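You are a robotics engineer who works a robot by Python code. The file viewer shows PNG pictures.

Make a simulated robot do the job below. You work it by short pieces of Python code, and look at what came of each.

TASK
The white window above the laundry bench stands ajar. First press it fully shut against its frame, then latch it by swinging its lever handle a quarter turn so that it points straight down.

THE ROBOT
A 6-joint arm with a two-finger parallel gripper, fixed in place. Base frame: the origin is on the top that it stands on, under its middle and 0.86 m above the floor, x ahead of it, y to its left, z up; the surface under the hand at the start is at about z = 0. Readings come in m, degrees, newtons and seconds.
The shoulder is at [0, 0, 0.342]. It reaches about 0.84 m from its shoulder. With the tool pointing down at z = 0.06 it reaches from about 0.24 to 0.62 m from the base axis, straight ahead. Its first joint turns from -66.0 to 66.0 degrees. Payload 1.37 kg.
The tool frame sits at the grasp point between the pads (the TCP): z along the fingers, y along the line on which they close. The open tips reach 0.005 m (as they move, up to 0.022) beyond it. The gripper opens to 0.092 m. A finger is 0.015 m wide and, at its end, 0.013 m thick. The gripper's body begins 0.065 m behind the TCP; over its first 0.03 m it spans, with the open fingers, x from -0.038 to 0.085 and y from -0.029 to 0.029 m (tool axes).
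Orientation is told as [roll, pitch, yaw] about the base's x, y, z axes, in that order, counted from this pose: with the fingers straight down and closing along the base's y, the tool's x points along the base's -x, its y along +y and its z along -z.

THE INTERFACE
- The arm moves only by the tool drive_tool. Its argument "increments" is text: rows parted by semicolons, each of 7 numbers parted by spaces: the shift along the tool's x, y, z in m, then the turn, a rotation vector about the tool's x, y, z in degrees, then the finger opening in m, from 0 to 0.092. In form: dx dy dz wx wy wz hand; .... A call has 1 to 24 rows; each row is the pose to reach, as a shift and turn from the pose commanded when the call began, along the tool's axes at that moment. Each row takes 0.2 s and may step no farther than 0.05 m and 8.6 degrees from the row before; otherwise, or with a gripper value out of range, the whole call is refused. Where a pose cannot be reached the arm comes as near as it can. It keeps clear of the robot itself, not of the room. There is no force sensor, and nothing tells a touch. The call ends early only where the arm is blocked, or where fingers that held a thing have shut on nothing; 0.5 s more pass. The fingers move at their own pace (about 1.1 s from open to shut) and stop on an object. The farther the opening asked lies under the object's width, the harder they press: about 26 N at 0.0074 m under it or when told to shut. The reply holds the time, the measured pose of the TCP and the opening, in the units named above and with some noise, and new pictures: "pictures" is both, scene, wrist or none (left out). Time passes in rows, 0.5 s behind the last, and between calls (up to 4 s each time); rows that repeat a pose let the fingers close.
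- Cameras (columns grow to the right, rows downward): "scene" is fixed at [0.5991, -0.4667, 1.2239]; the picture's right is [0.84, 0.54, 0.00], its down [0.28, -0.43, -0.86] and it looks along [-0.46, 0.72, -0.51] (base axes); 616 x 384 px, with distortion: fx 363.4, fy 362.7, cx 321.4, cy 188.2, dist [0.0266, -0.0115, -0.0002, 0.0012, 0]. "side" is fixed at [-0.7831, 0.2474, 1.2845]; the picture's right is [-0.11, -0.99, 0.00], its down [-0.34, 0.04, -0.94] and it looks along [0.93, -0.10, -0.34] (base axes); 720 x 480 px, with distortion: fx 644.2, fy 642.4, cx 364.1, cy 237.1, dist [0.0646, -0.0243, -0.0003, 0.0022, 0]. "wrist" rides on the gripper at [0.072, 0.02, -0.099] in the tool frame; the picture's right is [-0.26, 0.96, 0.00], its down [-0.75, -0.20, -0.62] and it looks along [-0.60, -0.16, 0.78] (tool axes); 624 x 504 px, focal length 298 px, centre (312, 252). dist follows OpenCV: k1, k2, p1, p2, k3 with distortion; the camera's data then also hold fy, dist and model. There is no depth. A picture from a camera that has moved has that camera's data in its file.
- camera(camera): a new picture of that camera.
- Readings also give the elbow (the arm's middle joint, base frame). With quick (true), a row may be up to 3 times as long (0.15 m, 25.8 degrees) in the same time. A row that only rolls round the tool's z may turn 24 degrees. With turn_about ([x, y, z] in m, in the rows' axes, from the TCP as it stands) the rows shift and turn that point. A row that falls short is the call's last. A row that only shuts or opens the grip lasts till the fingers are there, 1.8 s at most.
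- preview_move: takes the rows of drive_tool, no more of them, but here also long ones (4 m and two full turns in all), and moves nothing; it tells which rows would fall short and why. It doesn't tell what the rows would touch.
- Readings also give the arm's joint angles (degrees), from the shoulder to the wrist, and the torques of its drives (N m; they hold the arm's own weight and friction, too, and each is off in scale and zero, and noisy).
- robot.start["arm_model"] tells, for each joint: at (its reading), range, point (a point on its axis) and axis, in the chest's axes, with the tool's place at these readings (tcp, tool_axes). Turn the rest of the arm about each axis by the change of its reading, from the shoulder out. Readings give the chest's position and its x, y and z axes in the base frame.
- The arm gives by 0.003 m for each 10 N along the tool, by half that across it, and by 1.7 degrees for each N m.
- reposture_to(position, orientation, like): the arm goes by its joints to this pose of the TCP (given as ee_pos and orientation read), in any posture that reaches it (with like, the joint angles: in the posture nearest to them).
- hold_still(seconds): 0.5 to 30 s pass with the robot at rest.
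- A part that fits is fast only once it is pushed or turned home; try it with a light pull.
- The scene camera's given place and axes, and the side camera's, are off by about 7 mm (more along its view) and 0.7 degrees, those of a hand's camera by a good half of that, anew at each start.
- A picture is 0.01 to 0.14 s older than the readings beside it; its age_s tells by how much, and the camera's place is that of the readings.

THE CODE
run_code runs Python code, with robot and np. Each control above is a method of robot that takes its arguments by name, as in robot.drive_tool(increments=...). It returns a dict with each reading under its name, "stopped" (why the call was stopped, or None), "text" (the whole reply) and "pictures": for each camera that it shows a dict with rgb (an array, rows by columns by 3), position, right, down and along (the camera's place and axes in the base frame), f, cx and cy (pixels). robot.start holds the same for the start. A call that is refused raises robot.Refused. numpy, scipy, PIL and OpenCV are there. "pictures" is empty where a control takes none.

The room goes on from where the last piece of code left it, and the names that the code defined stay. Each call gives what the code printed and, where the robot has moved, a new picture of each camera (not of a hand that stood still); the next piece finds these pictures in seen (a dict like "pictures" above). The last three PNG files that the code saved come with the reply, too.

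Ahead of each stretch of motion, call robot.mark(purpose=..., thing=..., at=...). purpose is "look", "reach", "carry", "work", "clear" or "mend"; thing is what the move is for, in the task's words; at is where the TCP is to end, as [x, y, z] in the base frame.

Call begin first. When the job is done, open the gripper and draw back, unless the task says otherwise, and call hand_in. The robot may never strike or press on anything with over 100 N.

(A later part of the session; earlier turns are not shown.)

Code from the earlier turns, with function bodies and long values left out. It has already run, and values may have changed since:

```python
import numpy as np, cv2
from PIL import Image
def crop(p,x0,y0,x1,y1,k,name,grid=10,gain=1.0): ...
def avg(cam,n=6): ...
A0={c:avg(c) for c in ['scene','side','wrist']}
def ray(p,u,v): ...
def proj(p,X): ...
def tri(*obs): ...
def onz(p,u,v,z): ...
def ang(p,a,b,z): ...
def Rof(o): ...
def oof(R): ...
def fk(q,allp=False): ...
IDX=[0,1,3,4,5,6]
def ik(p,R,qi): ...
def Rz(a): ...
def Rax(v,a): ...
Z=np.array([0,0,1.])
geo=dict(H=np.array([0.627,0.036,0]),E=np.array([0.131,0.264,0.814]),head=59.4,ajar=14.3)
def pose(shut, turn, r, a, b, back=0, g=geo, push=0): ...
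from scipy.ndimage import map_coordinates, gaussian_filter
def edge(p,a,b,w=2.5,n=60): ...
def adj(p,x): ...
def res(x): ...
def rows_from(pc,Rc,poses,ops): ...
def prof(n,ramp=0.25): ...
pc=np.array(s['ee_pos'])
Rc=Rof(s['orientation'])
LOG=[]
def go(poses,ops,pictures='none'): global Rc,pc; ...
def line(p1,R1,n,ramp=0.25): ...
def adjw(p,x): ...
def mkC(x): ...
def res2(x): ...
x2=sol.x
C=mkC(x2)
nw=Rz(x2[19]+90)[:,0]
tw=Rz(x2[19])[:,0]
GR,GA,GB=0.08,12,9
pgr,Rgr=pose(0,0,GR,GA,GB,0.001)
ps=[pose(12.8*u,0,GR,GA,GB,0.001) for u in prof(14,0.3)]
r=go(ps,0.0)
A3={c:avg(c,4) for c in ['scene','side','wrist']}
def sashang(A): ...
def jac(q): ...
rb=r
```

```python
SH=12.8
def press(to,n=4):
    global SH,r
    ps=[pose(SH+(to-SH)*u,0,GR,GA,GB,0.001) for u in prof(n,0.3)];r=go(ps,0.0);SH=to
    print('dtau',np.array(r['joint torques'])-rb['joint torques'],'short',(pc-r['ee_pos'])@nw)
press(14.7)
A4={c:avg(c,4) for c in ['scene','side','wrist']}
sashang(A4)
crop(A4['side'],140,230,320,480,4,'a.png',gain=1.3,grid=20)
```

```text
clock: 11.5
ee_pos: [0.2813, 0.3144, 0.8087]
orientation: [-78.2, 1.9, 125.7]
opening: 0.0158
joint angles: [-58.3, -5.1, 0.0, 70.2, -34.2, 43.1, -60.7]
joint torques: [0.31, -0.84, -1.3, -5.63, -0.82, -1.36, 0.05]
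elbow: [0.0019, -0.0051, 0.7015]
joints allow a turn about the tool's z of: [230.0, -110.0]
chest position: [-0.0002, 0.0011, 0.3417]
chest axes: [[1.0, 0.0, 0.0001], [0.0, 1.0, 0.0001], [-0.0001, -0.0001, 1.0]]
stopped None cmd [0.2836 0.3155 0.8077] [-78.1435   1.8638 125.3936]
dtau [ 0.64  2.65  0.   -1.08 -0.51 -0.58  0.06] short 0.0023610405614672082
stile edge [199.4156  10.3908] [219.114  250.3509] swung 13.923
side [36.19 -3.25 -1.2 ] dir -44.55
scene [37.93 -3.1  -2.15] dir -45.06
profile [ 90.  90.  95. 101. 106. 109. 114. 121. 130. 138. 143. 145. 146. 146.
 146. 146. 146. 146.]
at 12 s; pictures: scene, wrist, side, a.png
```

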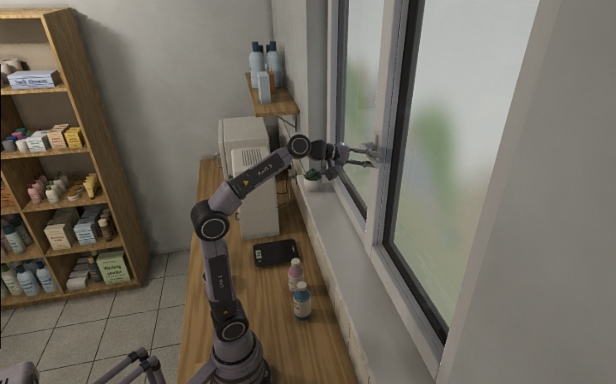

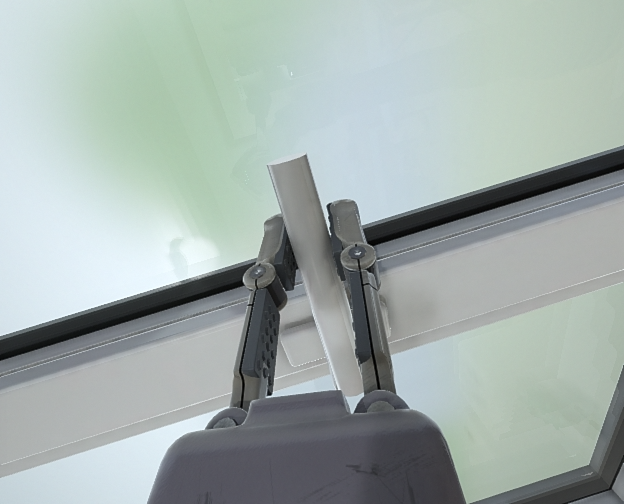

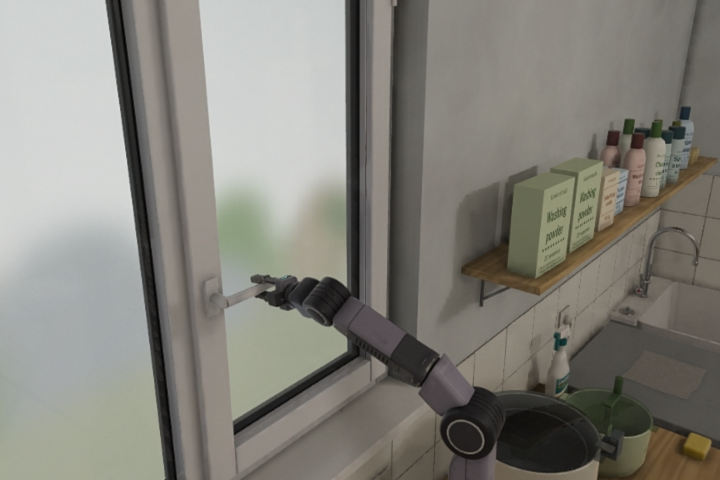

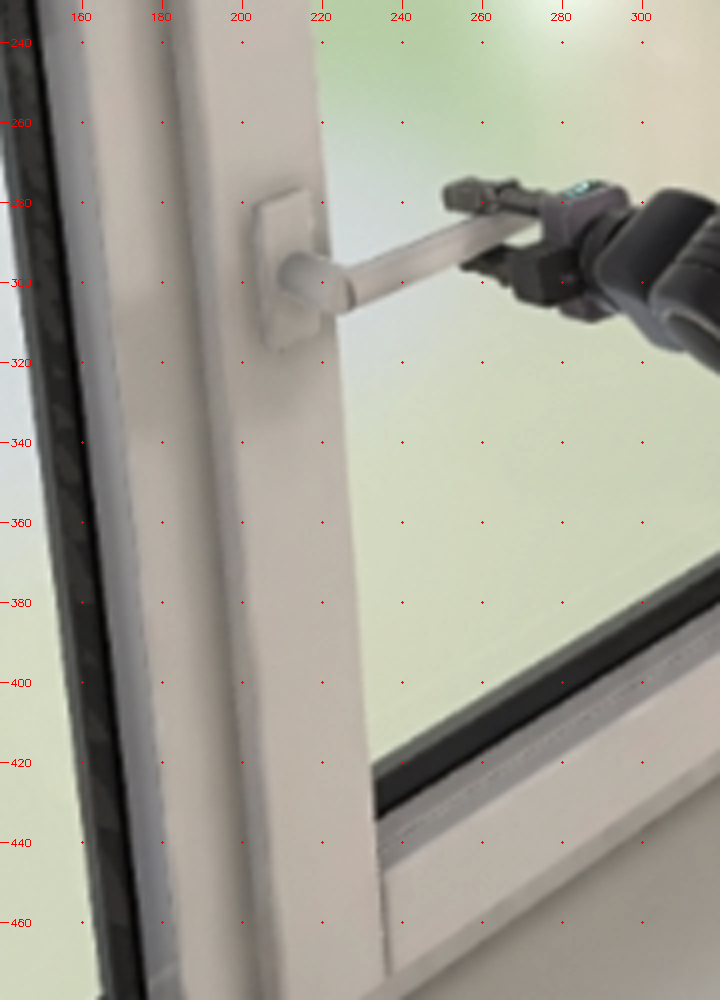

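```python
press(15.25,3)
A5={c:avg(c,4) for c in ['scene','side','wrist']}
sashang(A5)
```

```text
clock: 12.4
ee_pos: [0.2817, 0.3147, 0.8086]
orientation: [-78.1, 2.1, 125.0]
opening: 0.0158
joint angles: [-58.7, -4.9, 0.0, 69.8, -35.2, 43.9, -59.9]
joint torques: [1.27, 2.47, -1.32, -5.81, -1.26, -2.48, 0.04]
elbow: [-0.002, 0.0006, 0.7027]
joints allow a turn about the tool's z of: [230.0, -110.0]
chest position: [-0.0003, 0.0011, 0.3417]
chest axes: [[1.0, 0.0, 0.0003], [0.0, 1.0, 0.0002], [-0.0003, -0.0002, 1.0]]
stopped None cmd [0.2863 0.3186 0.8077] [-78.1435   1.8638 124.8436]
dtau [ 1.6   5.96 -0.02 -1.26 -0.95 -1.7   0.05] short 0.006020927450648701
stile edge [199.4156  10.3908] [219.114  250.3509] swung 13.923
side [36.19 -3.25 -1.2 ] dir -44.55
scene [37.92 -3.1  -2.15] dir -45.06
profile [ 90.  90.  95. 101. 106. 109. 114. 122. 130. 138. 143. 146. 146. 146.
 146. 146. 146. 146.]
at 12 s; pictures: scene, wrist, side
```

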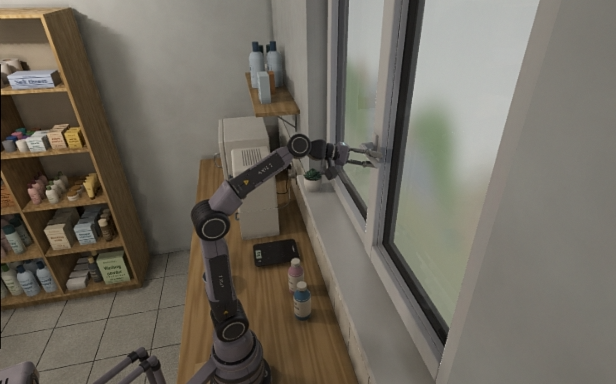

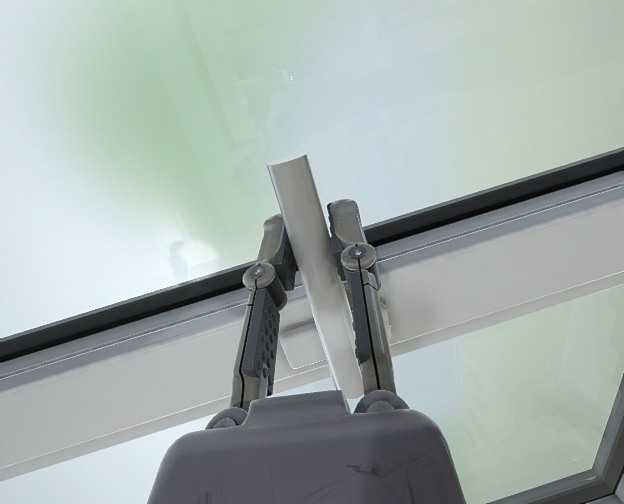

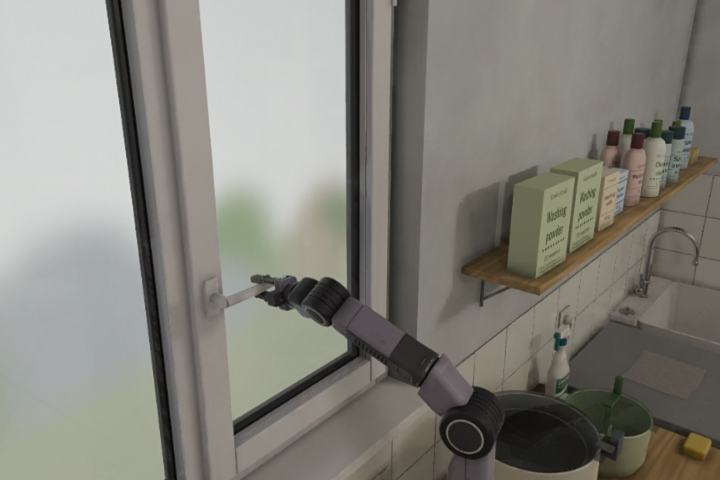

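```python
EC=geo['H']+Rz(-13.92)@(geo['E']-geo['H']);pT,RT=pc.copy(),Rc.copy();print(EC)
def tp(T):
    Q=Rax(nw,T);return EC+Q@(pT-EC),Q@RT
q=r['joint angles']
for T in range(0,100,15):
    q,e=ik(*tp(T),q);print(T,tp(T)[0],q.round(1))
pv=robot.preview_move(increments=rows_from(pc,Rc,[tp(T) for T in np.linspace(4,92,23)],[0]*23));print(pv['text'])
if 'every row' in pv['text']:
    robot.mark(purpose='work',thing='lever handle, swung down to latch the window',at=[round(float(v),3) for v in tp(90)[0]])
    r=go([tp(T) for T in (2,6,10,13)],0.0)
```

```text
[0.224  0.3681 0.8075]
0 [0.2863 0.3186 0.8077] [-58.4  -4.1   0.   69.3 -35.3  43.5 -59.5]
15 [0.2844 0.3205 0.7872] [-56.4  -5.5   0.   73.7 -28.4  40.3 -49.6]
30 [0.2789 0.326  0.7682] [-55.2  -6.8   0.   78.3 -22.   36.5 -39.6]
45 [0.27   0.3349 0.7517] [-54.9  -7.9   0.   82.7 -16.1  32.2 -29.5]
60 [0.2585 0.3465 0.7391] [-55.6  -8.7   0.   86.7 -11.3  27.4 -18.7]
75 [0.245  0.3599 0.7312] [-57.1  -9.1   0.   90.1  -8.1  22.3  -6.5]
90 [0.2306 0.3744 0.7284] [-59.4  -9.2   0.   92.7  -8.   17.    8.3]
every row is in reach
clock: 13.5
ee_pos: [0.2819, 0.3156, 0.8039]
orientation: [-77.9, -10.4, 125.1]
opening: 0.0188
joint angles: [-56.9, -5.7, 0.0, 71.7, -30.3, 40.6, -51.4]
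joint torques: [-1.62, 10.73, -1.28, 7.77, 2.54, 3.22, 0.38]
elbow: [-0.0037, -0.0031, 0.7028]
joints allow a turn about the tool's z of: [220.0, -120.0]
chest position: [-0.0002, 0.001, 0.3417]
chest axes: [[1.0, 0.0, 0.0002], [0.0, 1.0, 0.0003], [-0.0002, -0.0003, 1.0]]
stopped None cmd [0.2849 0.32   0.7899] [-75.8309 -10.931  124.6596]
at 13 s; pictures: scene, wrist, side
```

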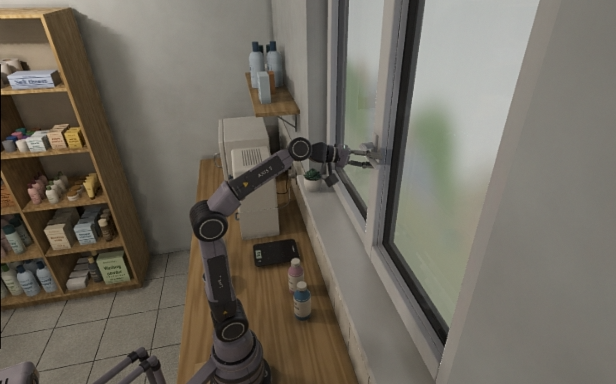

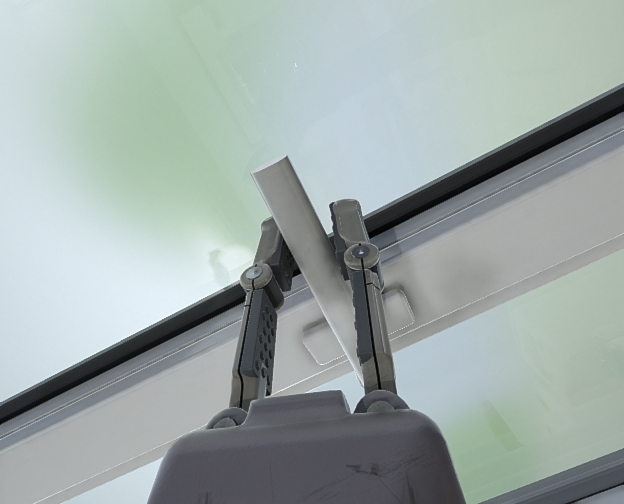

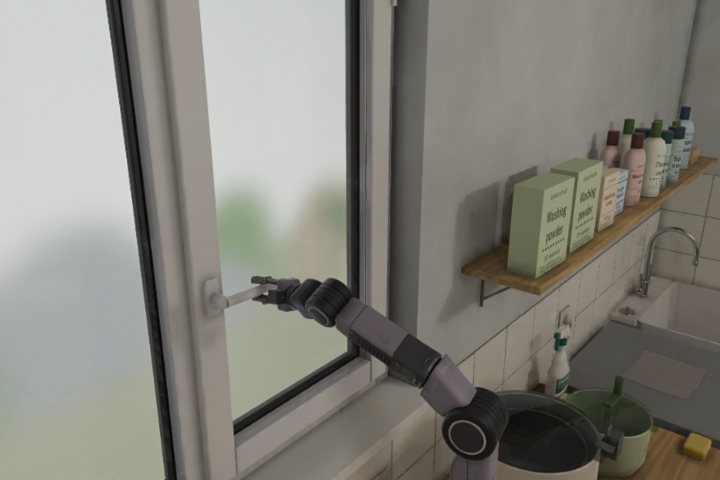

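```python
A6={c:avg(c,6) for c in ['scene','side','wrist']}
sashang(A6)
J=jac(r['joint angles']);dt=(np.array(r['joint torques'])-rb['joint torques'])[IDX]
F=np.linalg.lstsq(J,dt,rcond=None)[0];print('F n,t,z',F@nw,F@tw,F[2],J@F-dt)
for rr_ in LOG[-3:-1]:
    J=jac(rr_['joint angles']);dt=(np.array(rr_['joint torques'])-rb['joint torques'])[IDX]
    F=np.linalg.lstsq(J,dt,rcond=None)[0];print('F n,t,z',F@nw,F@tw,F[2],J@F-dt)
def stack(ps,box,k,name,gain=1.3,ax=0):
    x0,y0,x1,y1=box
    Image.fromarray(np.concatenate([np.clip(cv2.resize(p['rgb'][y0:y1,x0:x1],None,fx=k,fy=k,interpolation=cv2.INTER_CUBIC)*gain,0,255).astype(np.uint8) for p in ps],ax)).save(name)
stack([A5['side'],A6['side']],(170,265,310,325),9,'a.png')
stack([A5['scene'],A6['scene']],(320,120,400,280),7,'b.png',gain=1.8,ax=1)
stack([A3['wrist'],A5['wrist'],A6['wrist']],(0,140,624,480),1.6,'c.png',gain=1.2)
```

```text
stile edge [199.4156  10.3908] [219.114  250.3509] swung 13.923
side [36.28 -3.25 -1.2 ] dir -44.55
scene [38.08 -3.1  -2.15] dir -45.06
profile [ 90.  90.  95. 101. 106. 109. 114. 121. 130. 138. 143. 145. 146. 146.
 146. 146. 146. 146.]
F n,t,z 4.900319964980495 -3.8589891940164502 -27.83709719113218 [-0.2228  0.0161  0.0512 -0.7856  0.1031 -0.3896]
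F n,t,z 9.738756139171555 1.2791894072993368 4.229698325680848 [ 0.1259 -0.1281  0.2924  0.13   -0.4784 -0.0601]
F n,t,z 20.641027900012283 2.9363354084727065 7.600592079144945 [ 0.1145 -0.0838  0.1713  0.2017 -0.3145 -0.0502]
at 13 s; pictures: a.png, b.png, c.png
```

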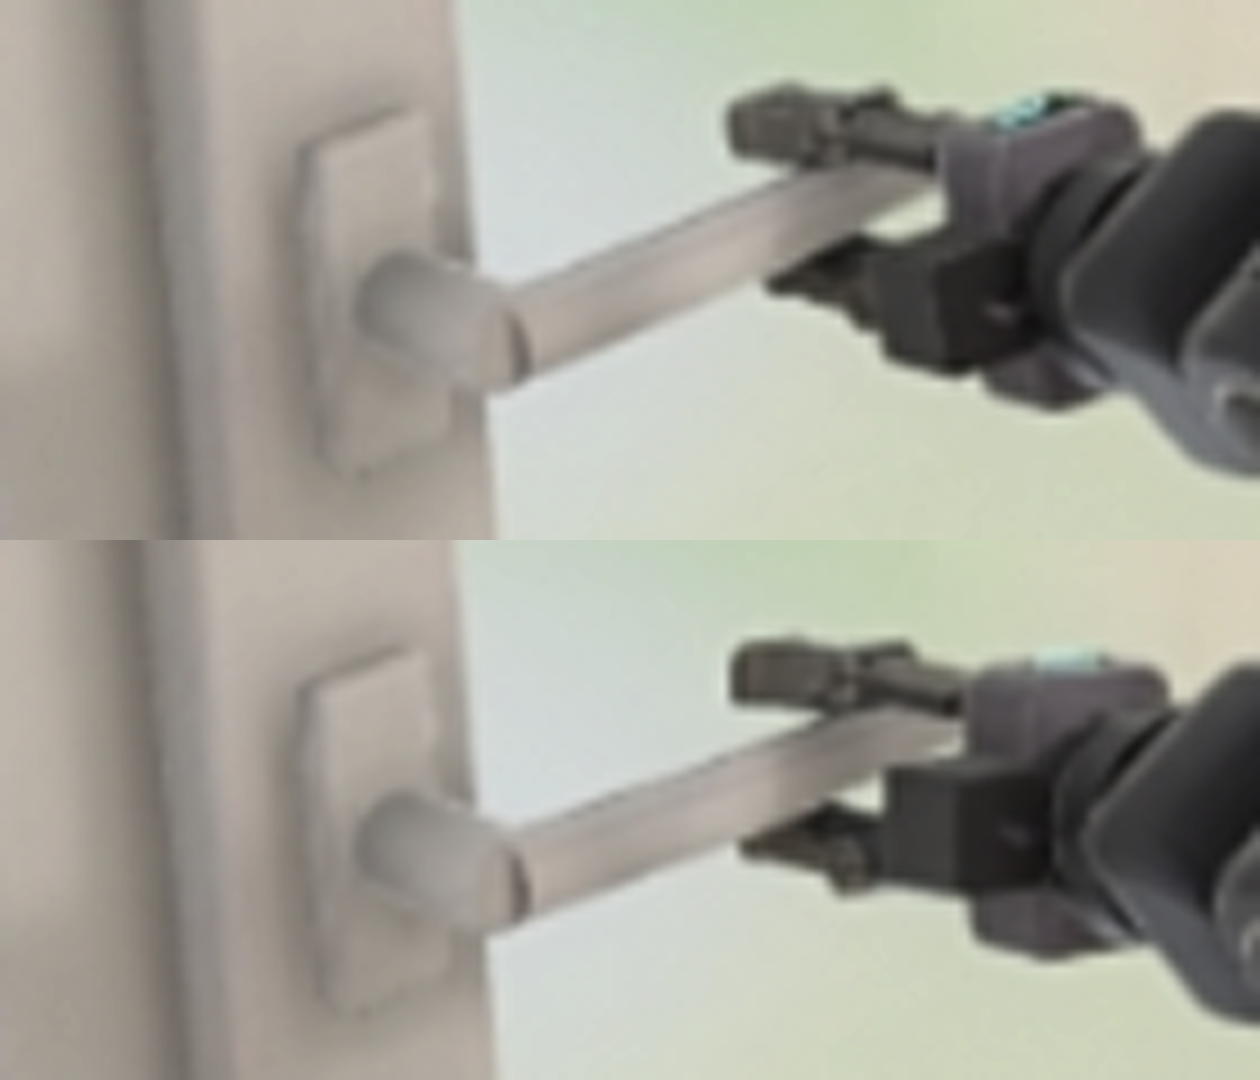

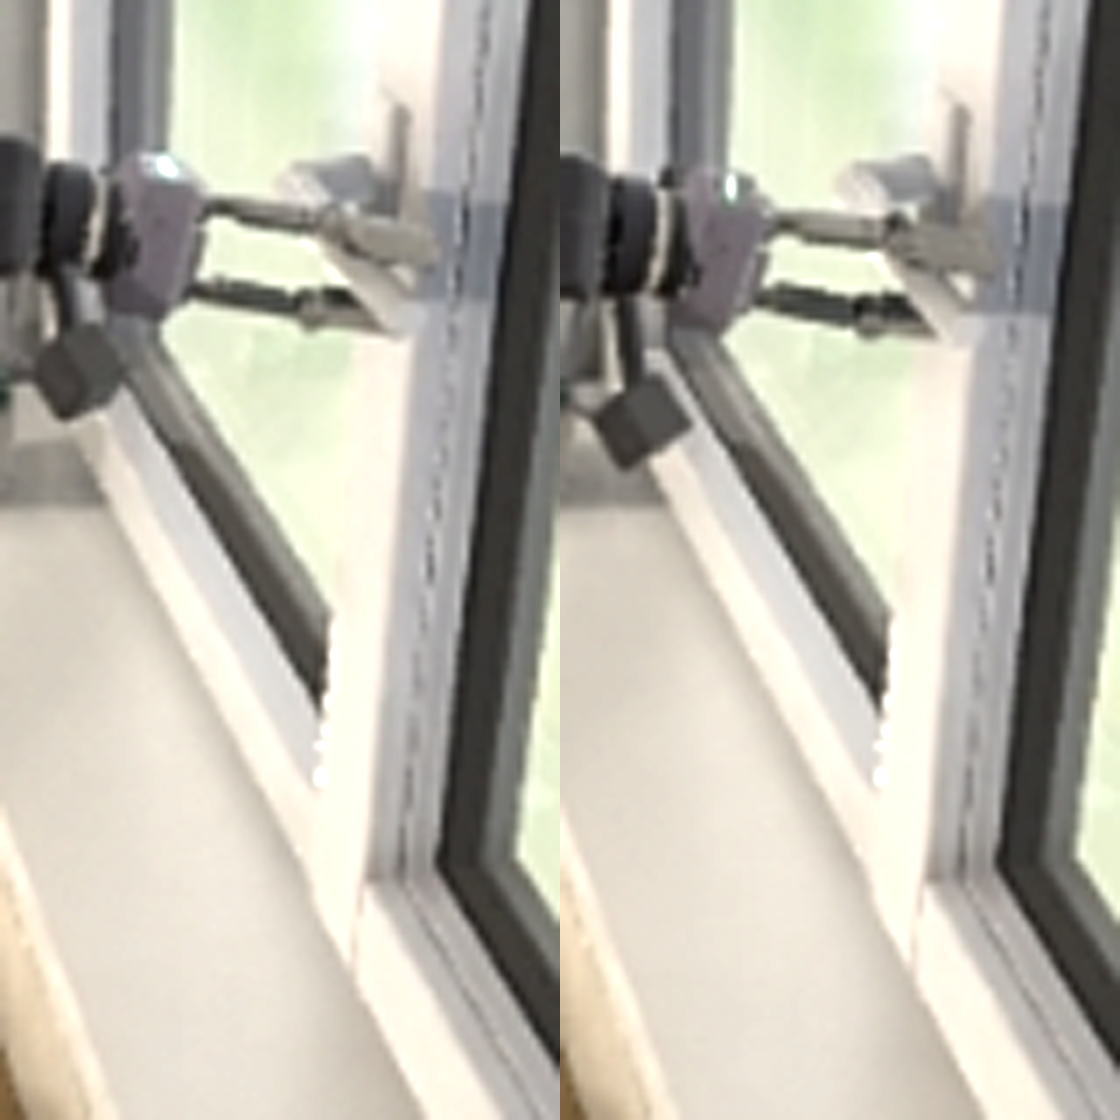

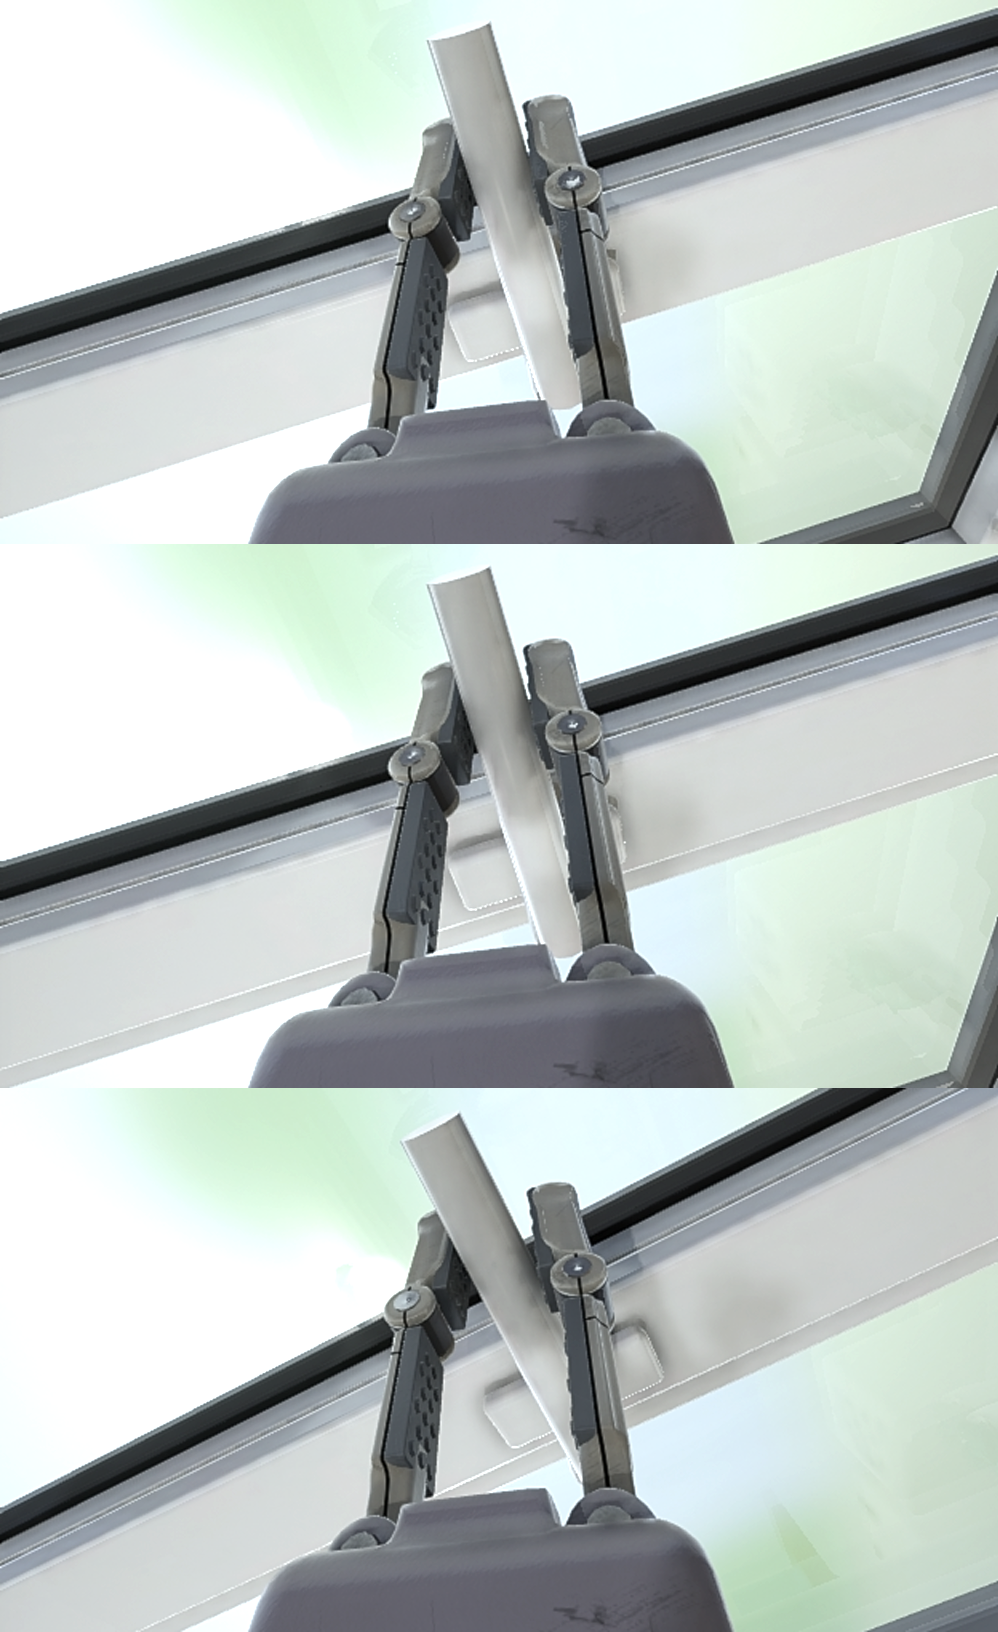

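```python
def edir(A,c,cn,a,b,w=2):
    a,b,be=edge(A[c],a,b,w=w,n=150);N=np.cross(ray(C[cn],*a)[1],ray(C[cn],*b)[1]);print(c,a.round(2),b.round(2),np.round(be,2),'dir',round(np.degrees(np.arctan(-N[0]/N[1])),3))
for A in (A5,A6):
    edir(A,'side','sd',(235,435),(357,356.5));edir(A,'side','sd',(234,421),(345,351.5))
    edir(A,'scene','sc',(381.6,243.4),(440.8,341.9));edir(A,'scene','sc',(395,241),(444,321),3)
print('frame refs')
edir(A0,'side','sd',(206,452.5),(330,374));edir(A0,'scene','sc',(390,243),(443,327));edir(A0,'side','sd',(330,479),(437,392));edir(A0,'scene','sc',(342,297),(375.5,383))
def fine(A,c,a,b,hw=3):
    g=A[c]['rgb'].astype(float).mean(2);ys=np.arange(a[1],b[1]);xs=a[0]+(b[0]-a[0])*(ys-a[1])/(b[1]-a[1]);o=np.arange(-hw,hw+.01,0.1)
    pr=np.array([map_coordinates(g,[ys,xs+d],order=1).mean() for d in o]);gr=np.diff(pr)**2;return (gr*(o[1:]-0.05)).sum()/gr.sum()
for A in (A4,A5,A6): print(fine(A,'side',(199.4,10),(219.1,250)),fine(A,'scene',(421,5),(398,220),4))
crop(A6['side'],140,330,420,480,5,'a.png',gain=1.4,grid=20)
crop(A6['scene'],320,0,480,384,3,'b.png',gain=1.4,grid=20)
crop(A6['side'],100,0,420,200,4,'c.png',gain=1.4,grid=20)
```

```text
side [234.49 434.2 ] [357.08 356.63] [38.31 -0.95  0.15] dir -45.063
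side [233.31 419.9 ] [345.11 351.67] [40.3 -1.3  0.2] dir -45.067
scene [381.6 243.4] [440.84 341.87] [38.01 -0.   -0.05] dir -45.028
scene [393.38 241.99] [444.34 320.79] [35.93  1.9  -0.4 ] dir -45.097
side [234.49 434.2 ] [357.08 356.63] [38.42 -0.95  0.15] dir -45.063
side [233.31 419.9 ] [345.11 351.67] [40.2 -1.3  0.2] dir -45.067
scene [381.6 243.4] [440.84 341.87] [38.19 -0.   -0.05] dir -45.028
scene [393.34 242.02] [444.38 320.76] [35.9   1.95 -0.45] dir -45.037
frame refs
side [205.89 452.33] [329.81 373.7 ] [28.73 -0.2  -0.35] dir -45.031
scene [389.83 243.11] [443.08 326.95] [47.77  0.2  -0.1 ] dir -44.947
side [330.03 479.04] [436.97 391.96] [ 9.24  0.05 -0.05] dir -45.004
scene [343.26 296.51] [376.2  382.73] [ 9.76 -1.35 -0.75] dir -45.08
-0.02782061973992078 0.5147521851598826
-0.02765549668891195 0.5175030600462156
-0.027591405313677788 0.518305255474894
at 13 s; pictures: a.png, b.png, c.png
```

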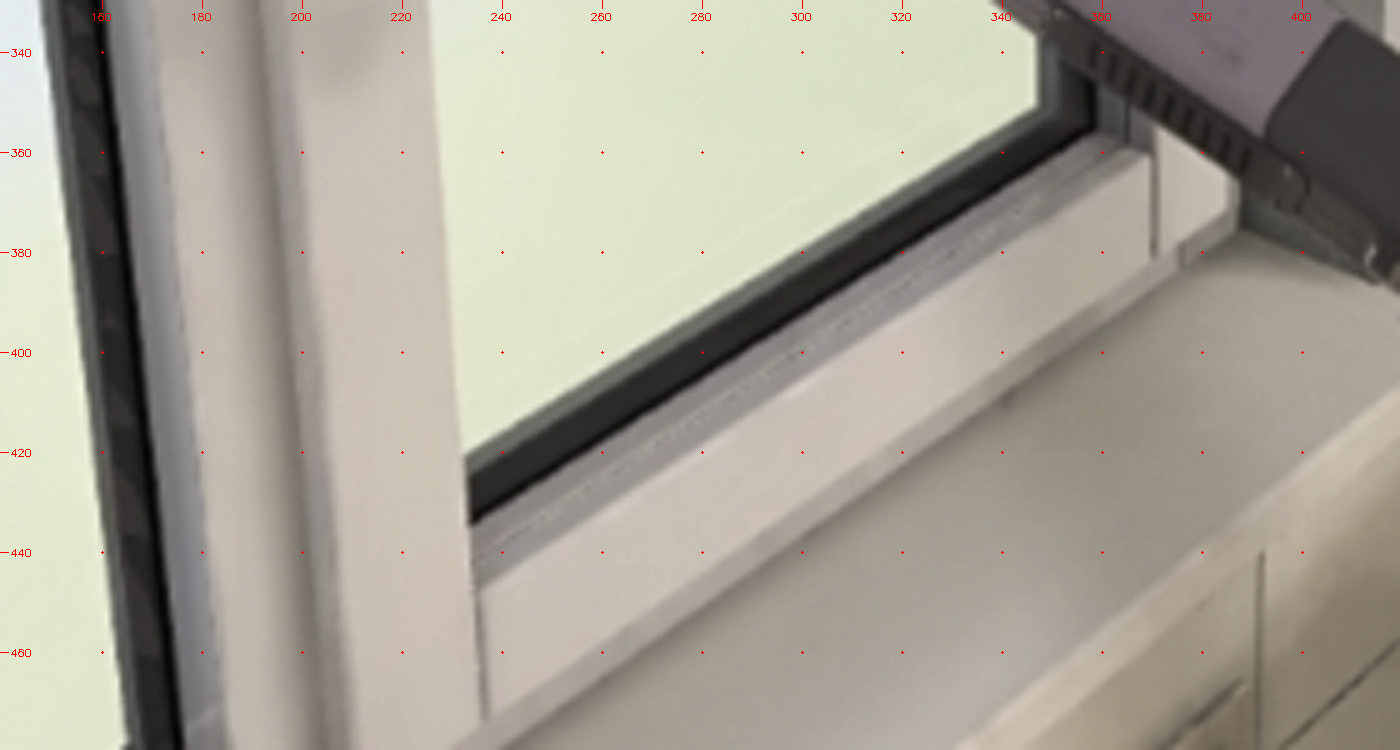

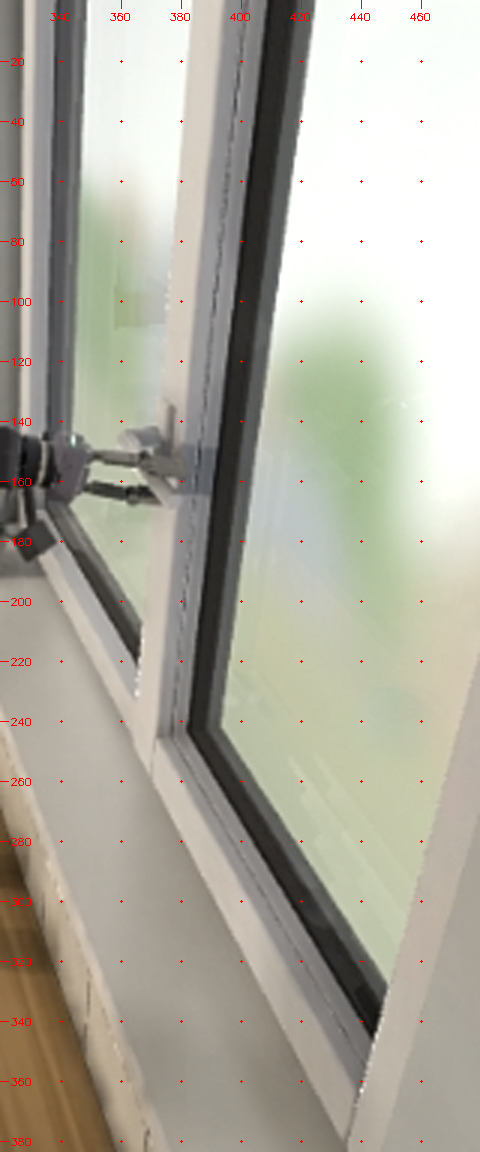

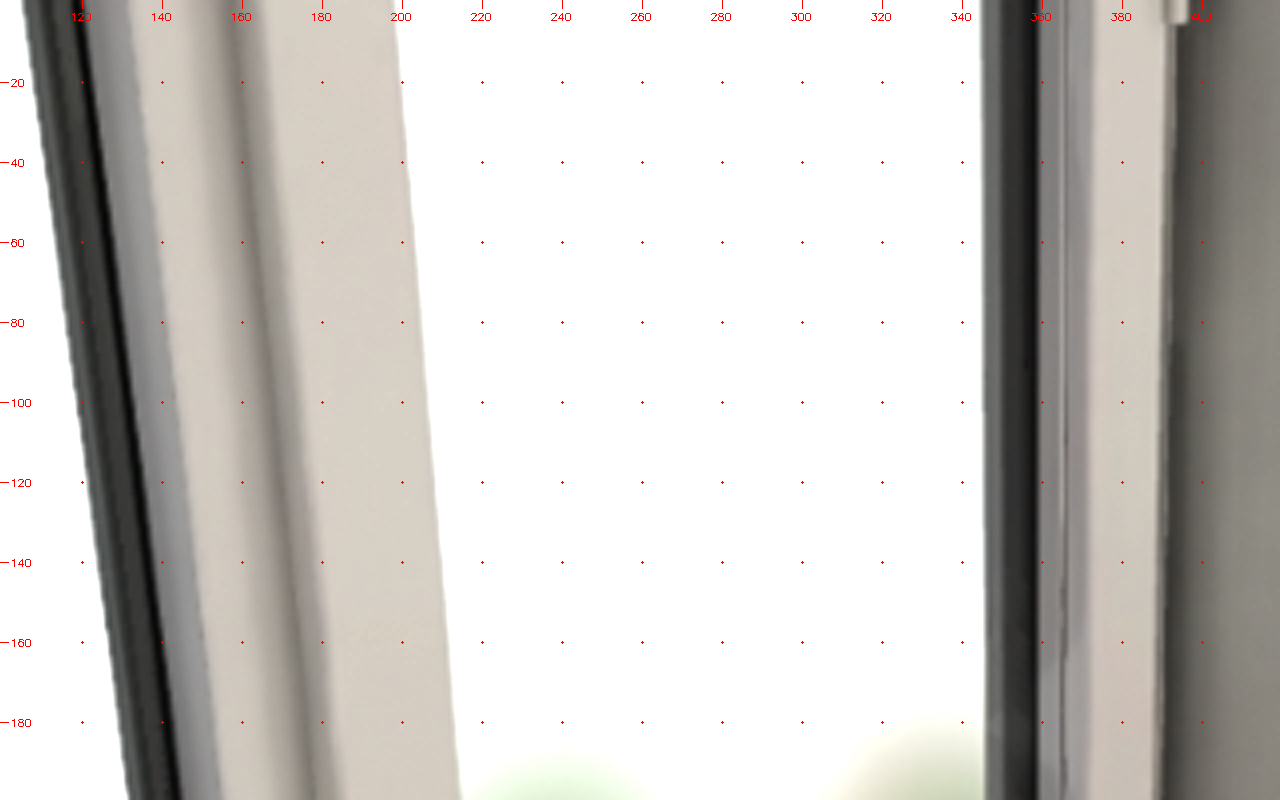

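```python
def leverang(A,guess):
    # match the lever's two long edges in the wrist picture against the stile's vertical
    w=adjw(A['wrist'],x2[12:18]);out=[]
    def onw(uv):
        o,d=ray(w,*uv);return o+d*((EC-o)@nw)/(d@nw)
    X=onw(guess)-EC;return np.degrees(np.arctan2(-X[2],X@tw)),np.linalg.norm(X)
print(leverang(A5,(288,159)),leverang(A6,(270,164)))
def state():
    J=jac(r['joint angles']);dt=(np.array(r['joint torques'])-rb['joint torques'])[IDX]
    F=np.linalg.lstsq(J,dt,rcond=None)[0];X=np.array(r['ee_pos'])-EC;T=np.degrees(np.arctan2(-X[2],X@tw));l=Rax(nw,T)@tw
    print('TCP angle',round(T,1),'rad',round(X@l,4),'depth',round(X@nw,4),'F n,rad,tan',round(F@nw,1),round(F@l,1),round(F@np.cross(nw,l),1))
def tl(T,lead,push=0.0):
    p,R=tp(T);return p+lead*np.cross(nw,Rax(nw,T)@tw)+push*nw,R
state()
r=go([tl(13,0.006*u,0.002*u) for u in (0.35,0.7,1)],0.0);state()
```

```text
(np.float64(0.23483986320086747), np.float64(0.11694524803419365)) (np.float64(3.1950749987113944), np.float64(0.11632806767982898))
TCP angle 2.6 rad 0.0782 depth 0.0038 F n,rad,tan 4.9 -2.6 28.0
clock: 14.3
ee_pos: [0.2819, 0.3157, 0.7983]
orientation: [-78.0, -10.5, 125.1]
opening: 0.0177
joint angles: [-56.9, -6.1, 0.0, 73.2, -31.0, 39.7, -50.4]
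joint torques: [-3.85, 13.18, -1.39, 7.68, 2.79, 3.03, 0.29]
elbow: [-0.0043, -0.0069, 0.7019]
joints allow a turn about the tool's z of: [220.0, -120.0]
chest position: [-0.0002, 0.001, 0.3417]
chest axes: [[1.0, 0.0, 0.0002], [0.0, 1.0, 0.0004], [-0.0002, -0.0004, 1.0]]
stopped None cmd [0.2854 0.3224 0.7841] [-75.8309 -10.931  124.6596]
TCP angle 6.7 rad 0.0786 depth 0.0039 F n,rad,tan 9.7 -5.7 28.0
at 14 s; pictures: scene, wrist, side
```

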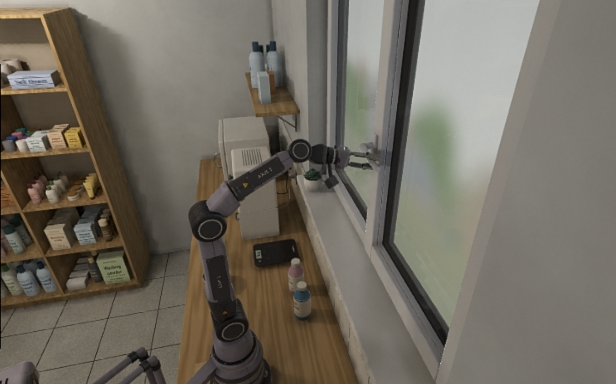

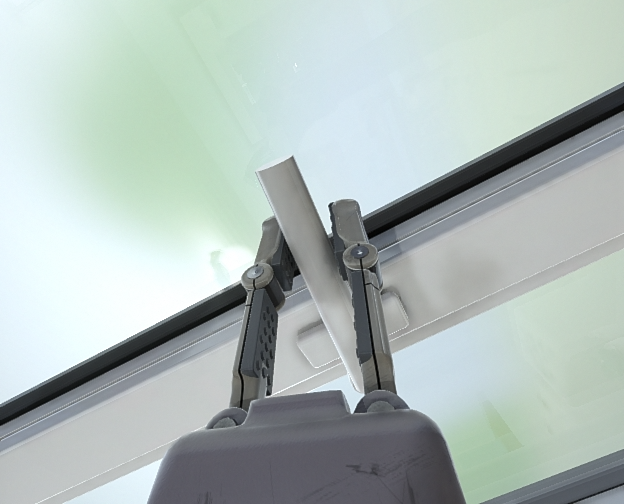

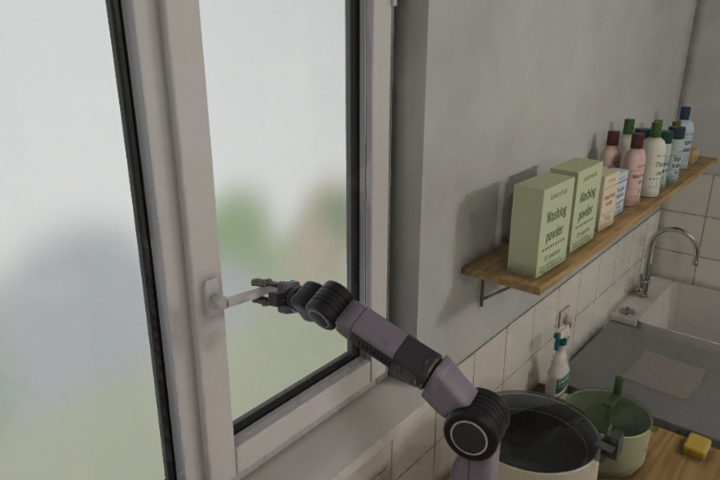

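```python
ps=[tl(13+42*u,0.006+0.005*min(1,u*4),0.002) for u in prof(12,0.2)]
r=go(ps,0.0);state()
```

```text
clock: 17.1
ee_pos: [0.2608, 0.3399, 0.7432]
orientation: [-66.2, -51.2, 119.1]
opening: 0.0164
joint angles: [-56.1, -9.0, 0.0, 86.3, -16.4, 28.4, -19.7]
joint torques: [-11.84, 7.45, -1.18, 0.32, 3.07, -0.82, 0.35]
elbow: [-0.0128, -0.0205, 0.6997]
joints allow a turn about the tool's z of: [190.0, -150.0]
chest position: [-0.0002, 0.001, 0.3417]
chest axes: [[1.0, 0.0, -0.0001], [0.0, 1.0, 0.0005], [0.0001, -0.0005, 1.0]]
stopped None cmd [0.2576 0.3501 0.7366] [-64.6121 -51.9306 118.4   ]
TCP angle 54.4 rad 0.079 depth 0.0061 F n,rad,tan 11.3 -8.9 29.1
at 17 s; pictures: scene, wrist, side
```

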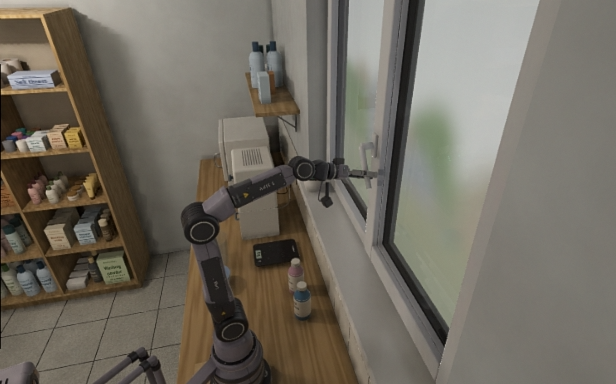

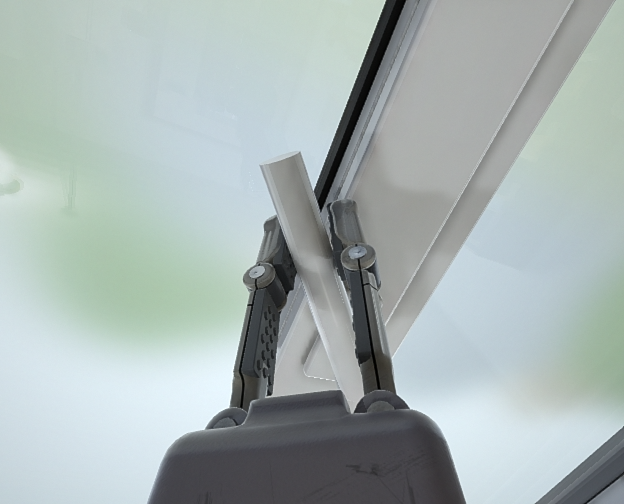

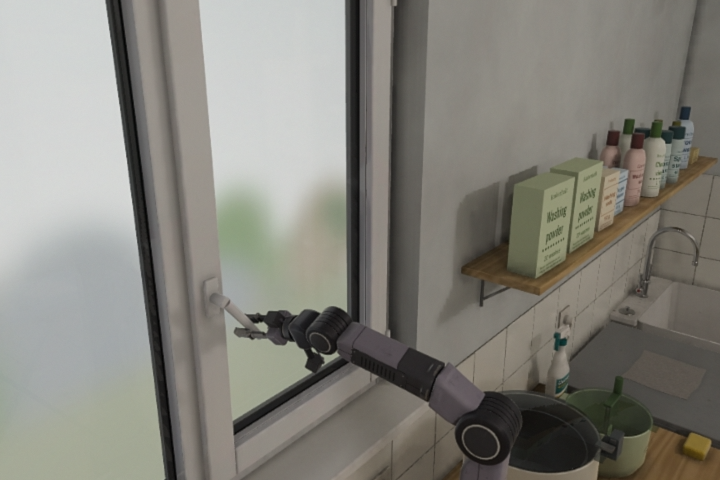

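```python
print(leverang(seen,(281,158)),fine(seen,'side',(199.4,10),(219.1,250)))
ps=[tl(55+34*u,0.011-0.001*u,0.002) for u in prof(10,0.25)]
print(ik(*ps[-1],r['joint angles'])[0])
pv=robot.preview_move(increments=rows_from(pc,Rc,ps,[0]*len(ps)));print(pv['text'])
if 'every row' in pv['text']:
    r=go(ps,0.0);state()
    A7={c:avg(c,4) for c in ['scene','side','wrist']}
    crop(A7['side'],170,265,310,385,7,'a.png',gain=1.3)
    crop(A7['wrist'],230,130,400,300,5,'b.png',gain=1.1)
```

```text
(np.float64(54.23519274986573), np.float64(0.11832436022125065)) -0.029117827099683097
[-61.3037  -8.5124   0.      91.905  -14.5438  17.6928  13.9879]
every row is in reach
clock: 19.5
ee_pos: [0.2289, 0.3735, 0.7264]
orientation: [-8.0, -79.2, 64.1]
opening: 0.0164
joint angles: [-60.4, -9.3, 0.0, 92.7, -13.9, 18.1, 12.6]
joint torques: [-12.75, 1.01, -1.26, -6.88, 2.0, -3.28, 0.35]
elbow: [-0.0144, -0.0265, 0.6989]
joints allow a turn about the tool's z of: [160.0, -180.0]
chest position: [-0.0001, 0.001, 0.3417]
chest axes: [[1.0, 0.0, -0.0002], [0.0, 1.0, 0.0004], [0.0002, -0.0004, 1.0]]
stopped None cmd [0.2259 0.3819 0.7283] [ -3.8299 -79.4605  60.7509]
TCP angle 90.2 rad 0.0811 depth 0.0073 F n,rad,tan 9.7 -5.3 31.6
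at 19 s; pictures: scene, wrist, side, a.png, b.png
```

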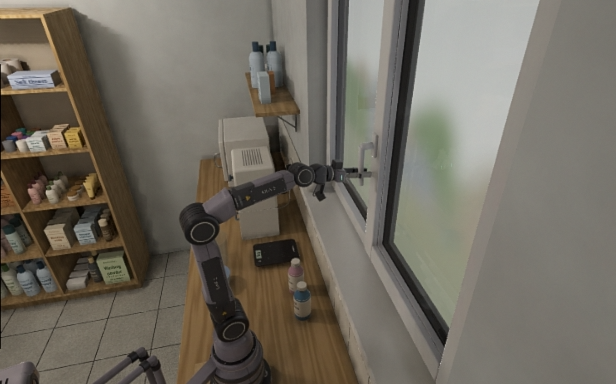

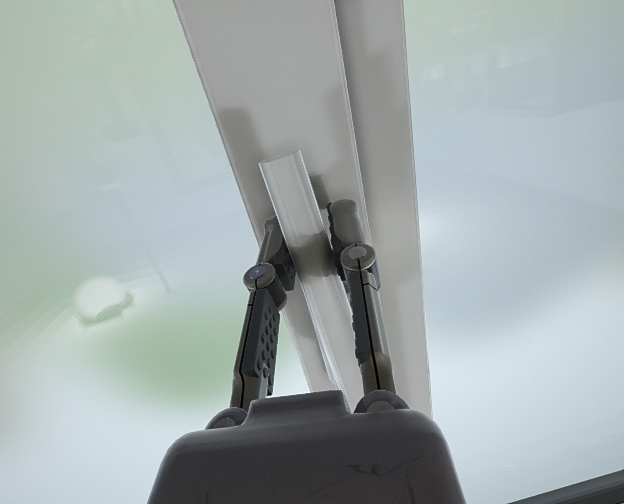

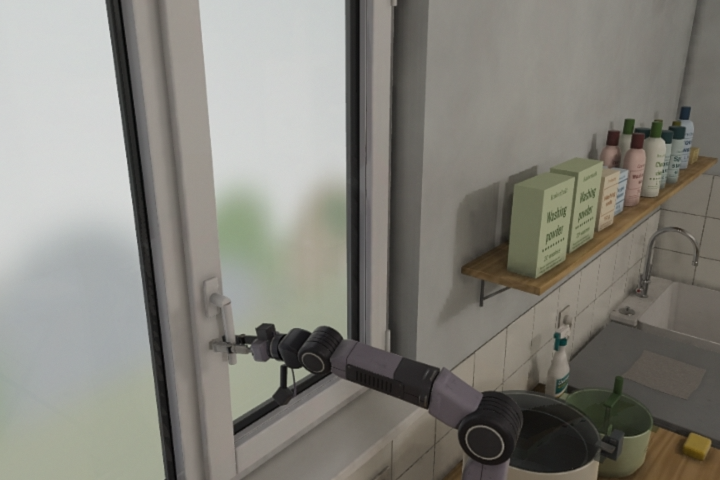

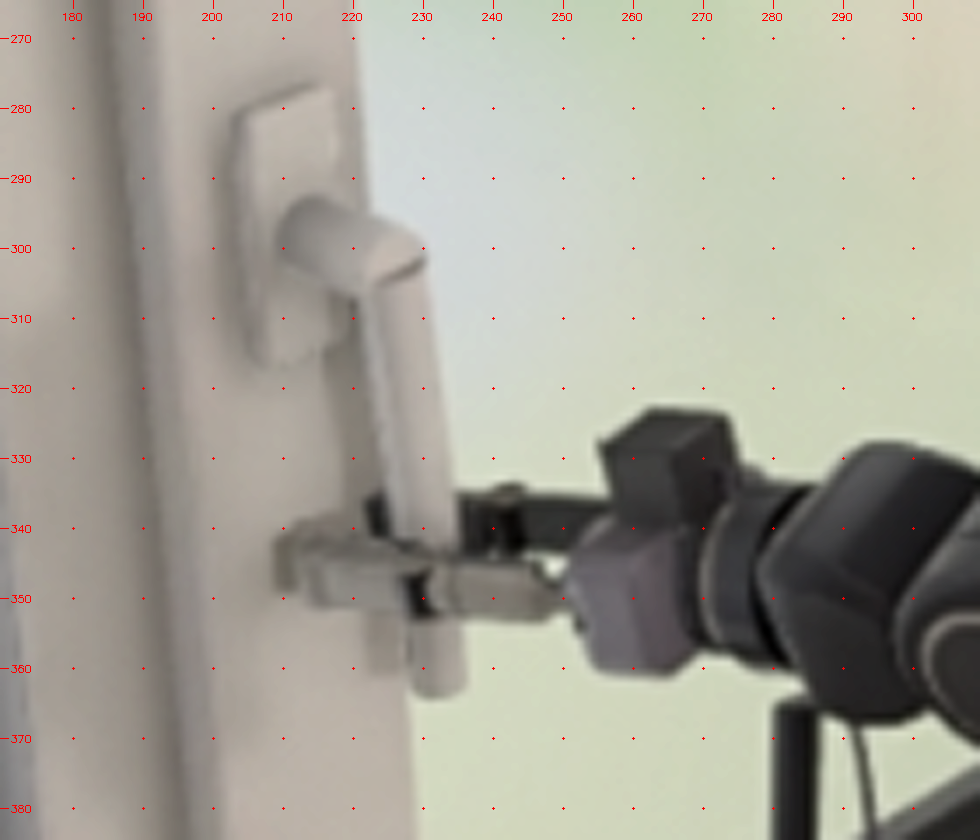

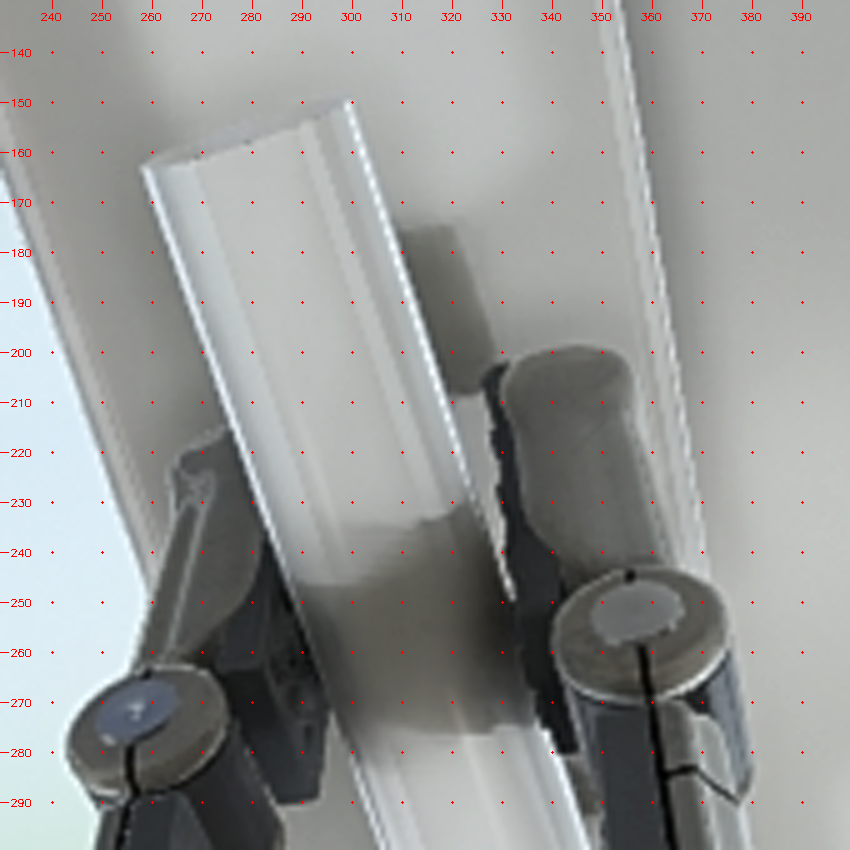

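```python
print(leverang(A7,(279.3,156)))
w7=adjw(A7['wrist'],x2[12:18])
def inplane(cam,p,a,b,w=1.5):
    a,b,be=edge(p,a,b,w=w);N=np.cross(ray(cam,*a)[1],ray(cam,*b)[1]);d=np.cross(N,nw);d*=-np.sign(d[2]);return round(np.degrees(np.arctan2(-d[2],d@tw)),2),np.round(be,2)
print('lever L',inplane(w7,A7['wrist'],(258,163),(306,299)),'lever R',inplane(w7,A7['wrist'],(300.5,150),(333,249)),'stile',inplane(w7,A7['wrist'],(172,0),(260,247),2.5))
print('side',inplane(C['sd'],A7['side'],(230.7,304),(236.2,361)),proj(C['sd'],EC),proj(C['sd'],EC-0.118*Z))
print(fine(A7,'side',(199.4,10),(219.1,250)))
```

```text
(np.float64(89.07237485912827), np.float64(0.1212541077999253))
lever L (np.float64(87.81), array([41.87,  0.4 ,  0.9 ])) lever R (np.float64(84.47), array([36.89,  1.15, -0.  ])) stile (np.float64(90.01), array([34.51, -0.05,  1.1 ]))
side (np.float64(89.04), array([ 5.06, -0.2 ,  0.35])) [[226.8834 302.1019]] [[231.4016 363.2465]]
-0.02833717788759998
at 19 s; pictures: none, as the robot has not moved
```

```python
r=go([tl(T,0.010,0.002) for T in (90,90.9)],0.0);state()
A8={c:avg(c,4) for c in ['scene','side','wrist']}
w8=adjw(A8['wrist'],x2[12:18])
print(leverang(A8,(279.3,156)))
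print('lever L',inplane(w8,A8['wrist'],(258,163),(306,299),2.5))
print('side',inplane(C['sd'],A8['side'],(230.7,304),(235.4,361)))
crop(A8['side'],170,265,310,385,7,'a.png',gain=1.3)
```

```text
clock: 20.3
ee_pos: [0.2279, 0.3756, 0.7273]
orientation: [1.9, -79.7, 54.4]
opening: 0.0164
joint angles: [-60.8, -9.3, 0.0, 93.0, -15.1, 17.2, 15.6]
joint torques: [-12.43, 2.79, -1.21, -6.92, 1.99, -3.46, 0.22]
elbow: [-0.0127, -0.0254, 0.7031]
joints allow a turn about the tool's z of: [150.0, -190.0]
chest position: [-0.0001, 0.001, 0.3417]
chest axes: [[1.0, 0.0, -0.0002], [0.0, 1.0, 0.0004], [0.0002, -0.0004, 1.0]]
stopped None cmd [0.224  0.3838 0.7286] [  6.5641 -79.8131  50.5255]
TCP angle 91.8 rad 0.0802 depth 0.008 F n,rad,tan 14.5 -4.7 32.2
(np.float64(90.75482386444577), np.float64(0.1209168736601397))
lever L (np.float64(89.78), array([42.65,  0.4 ,  1.05]))
side (np.float64(90.84), array([ 5.9 , -0.2 ,  1.15]))
at 20 s; pictures: scene, wrist, side, a.png
```

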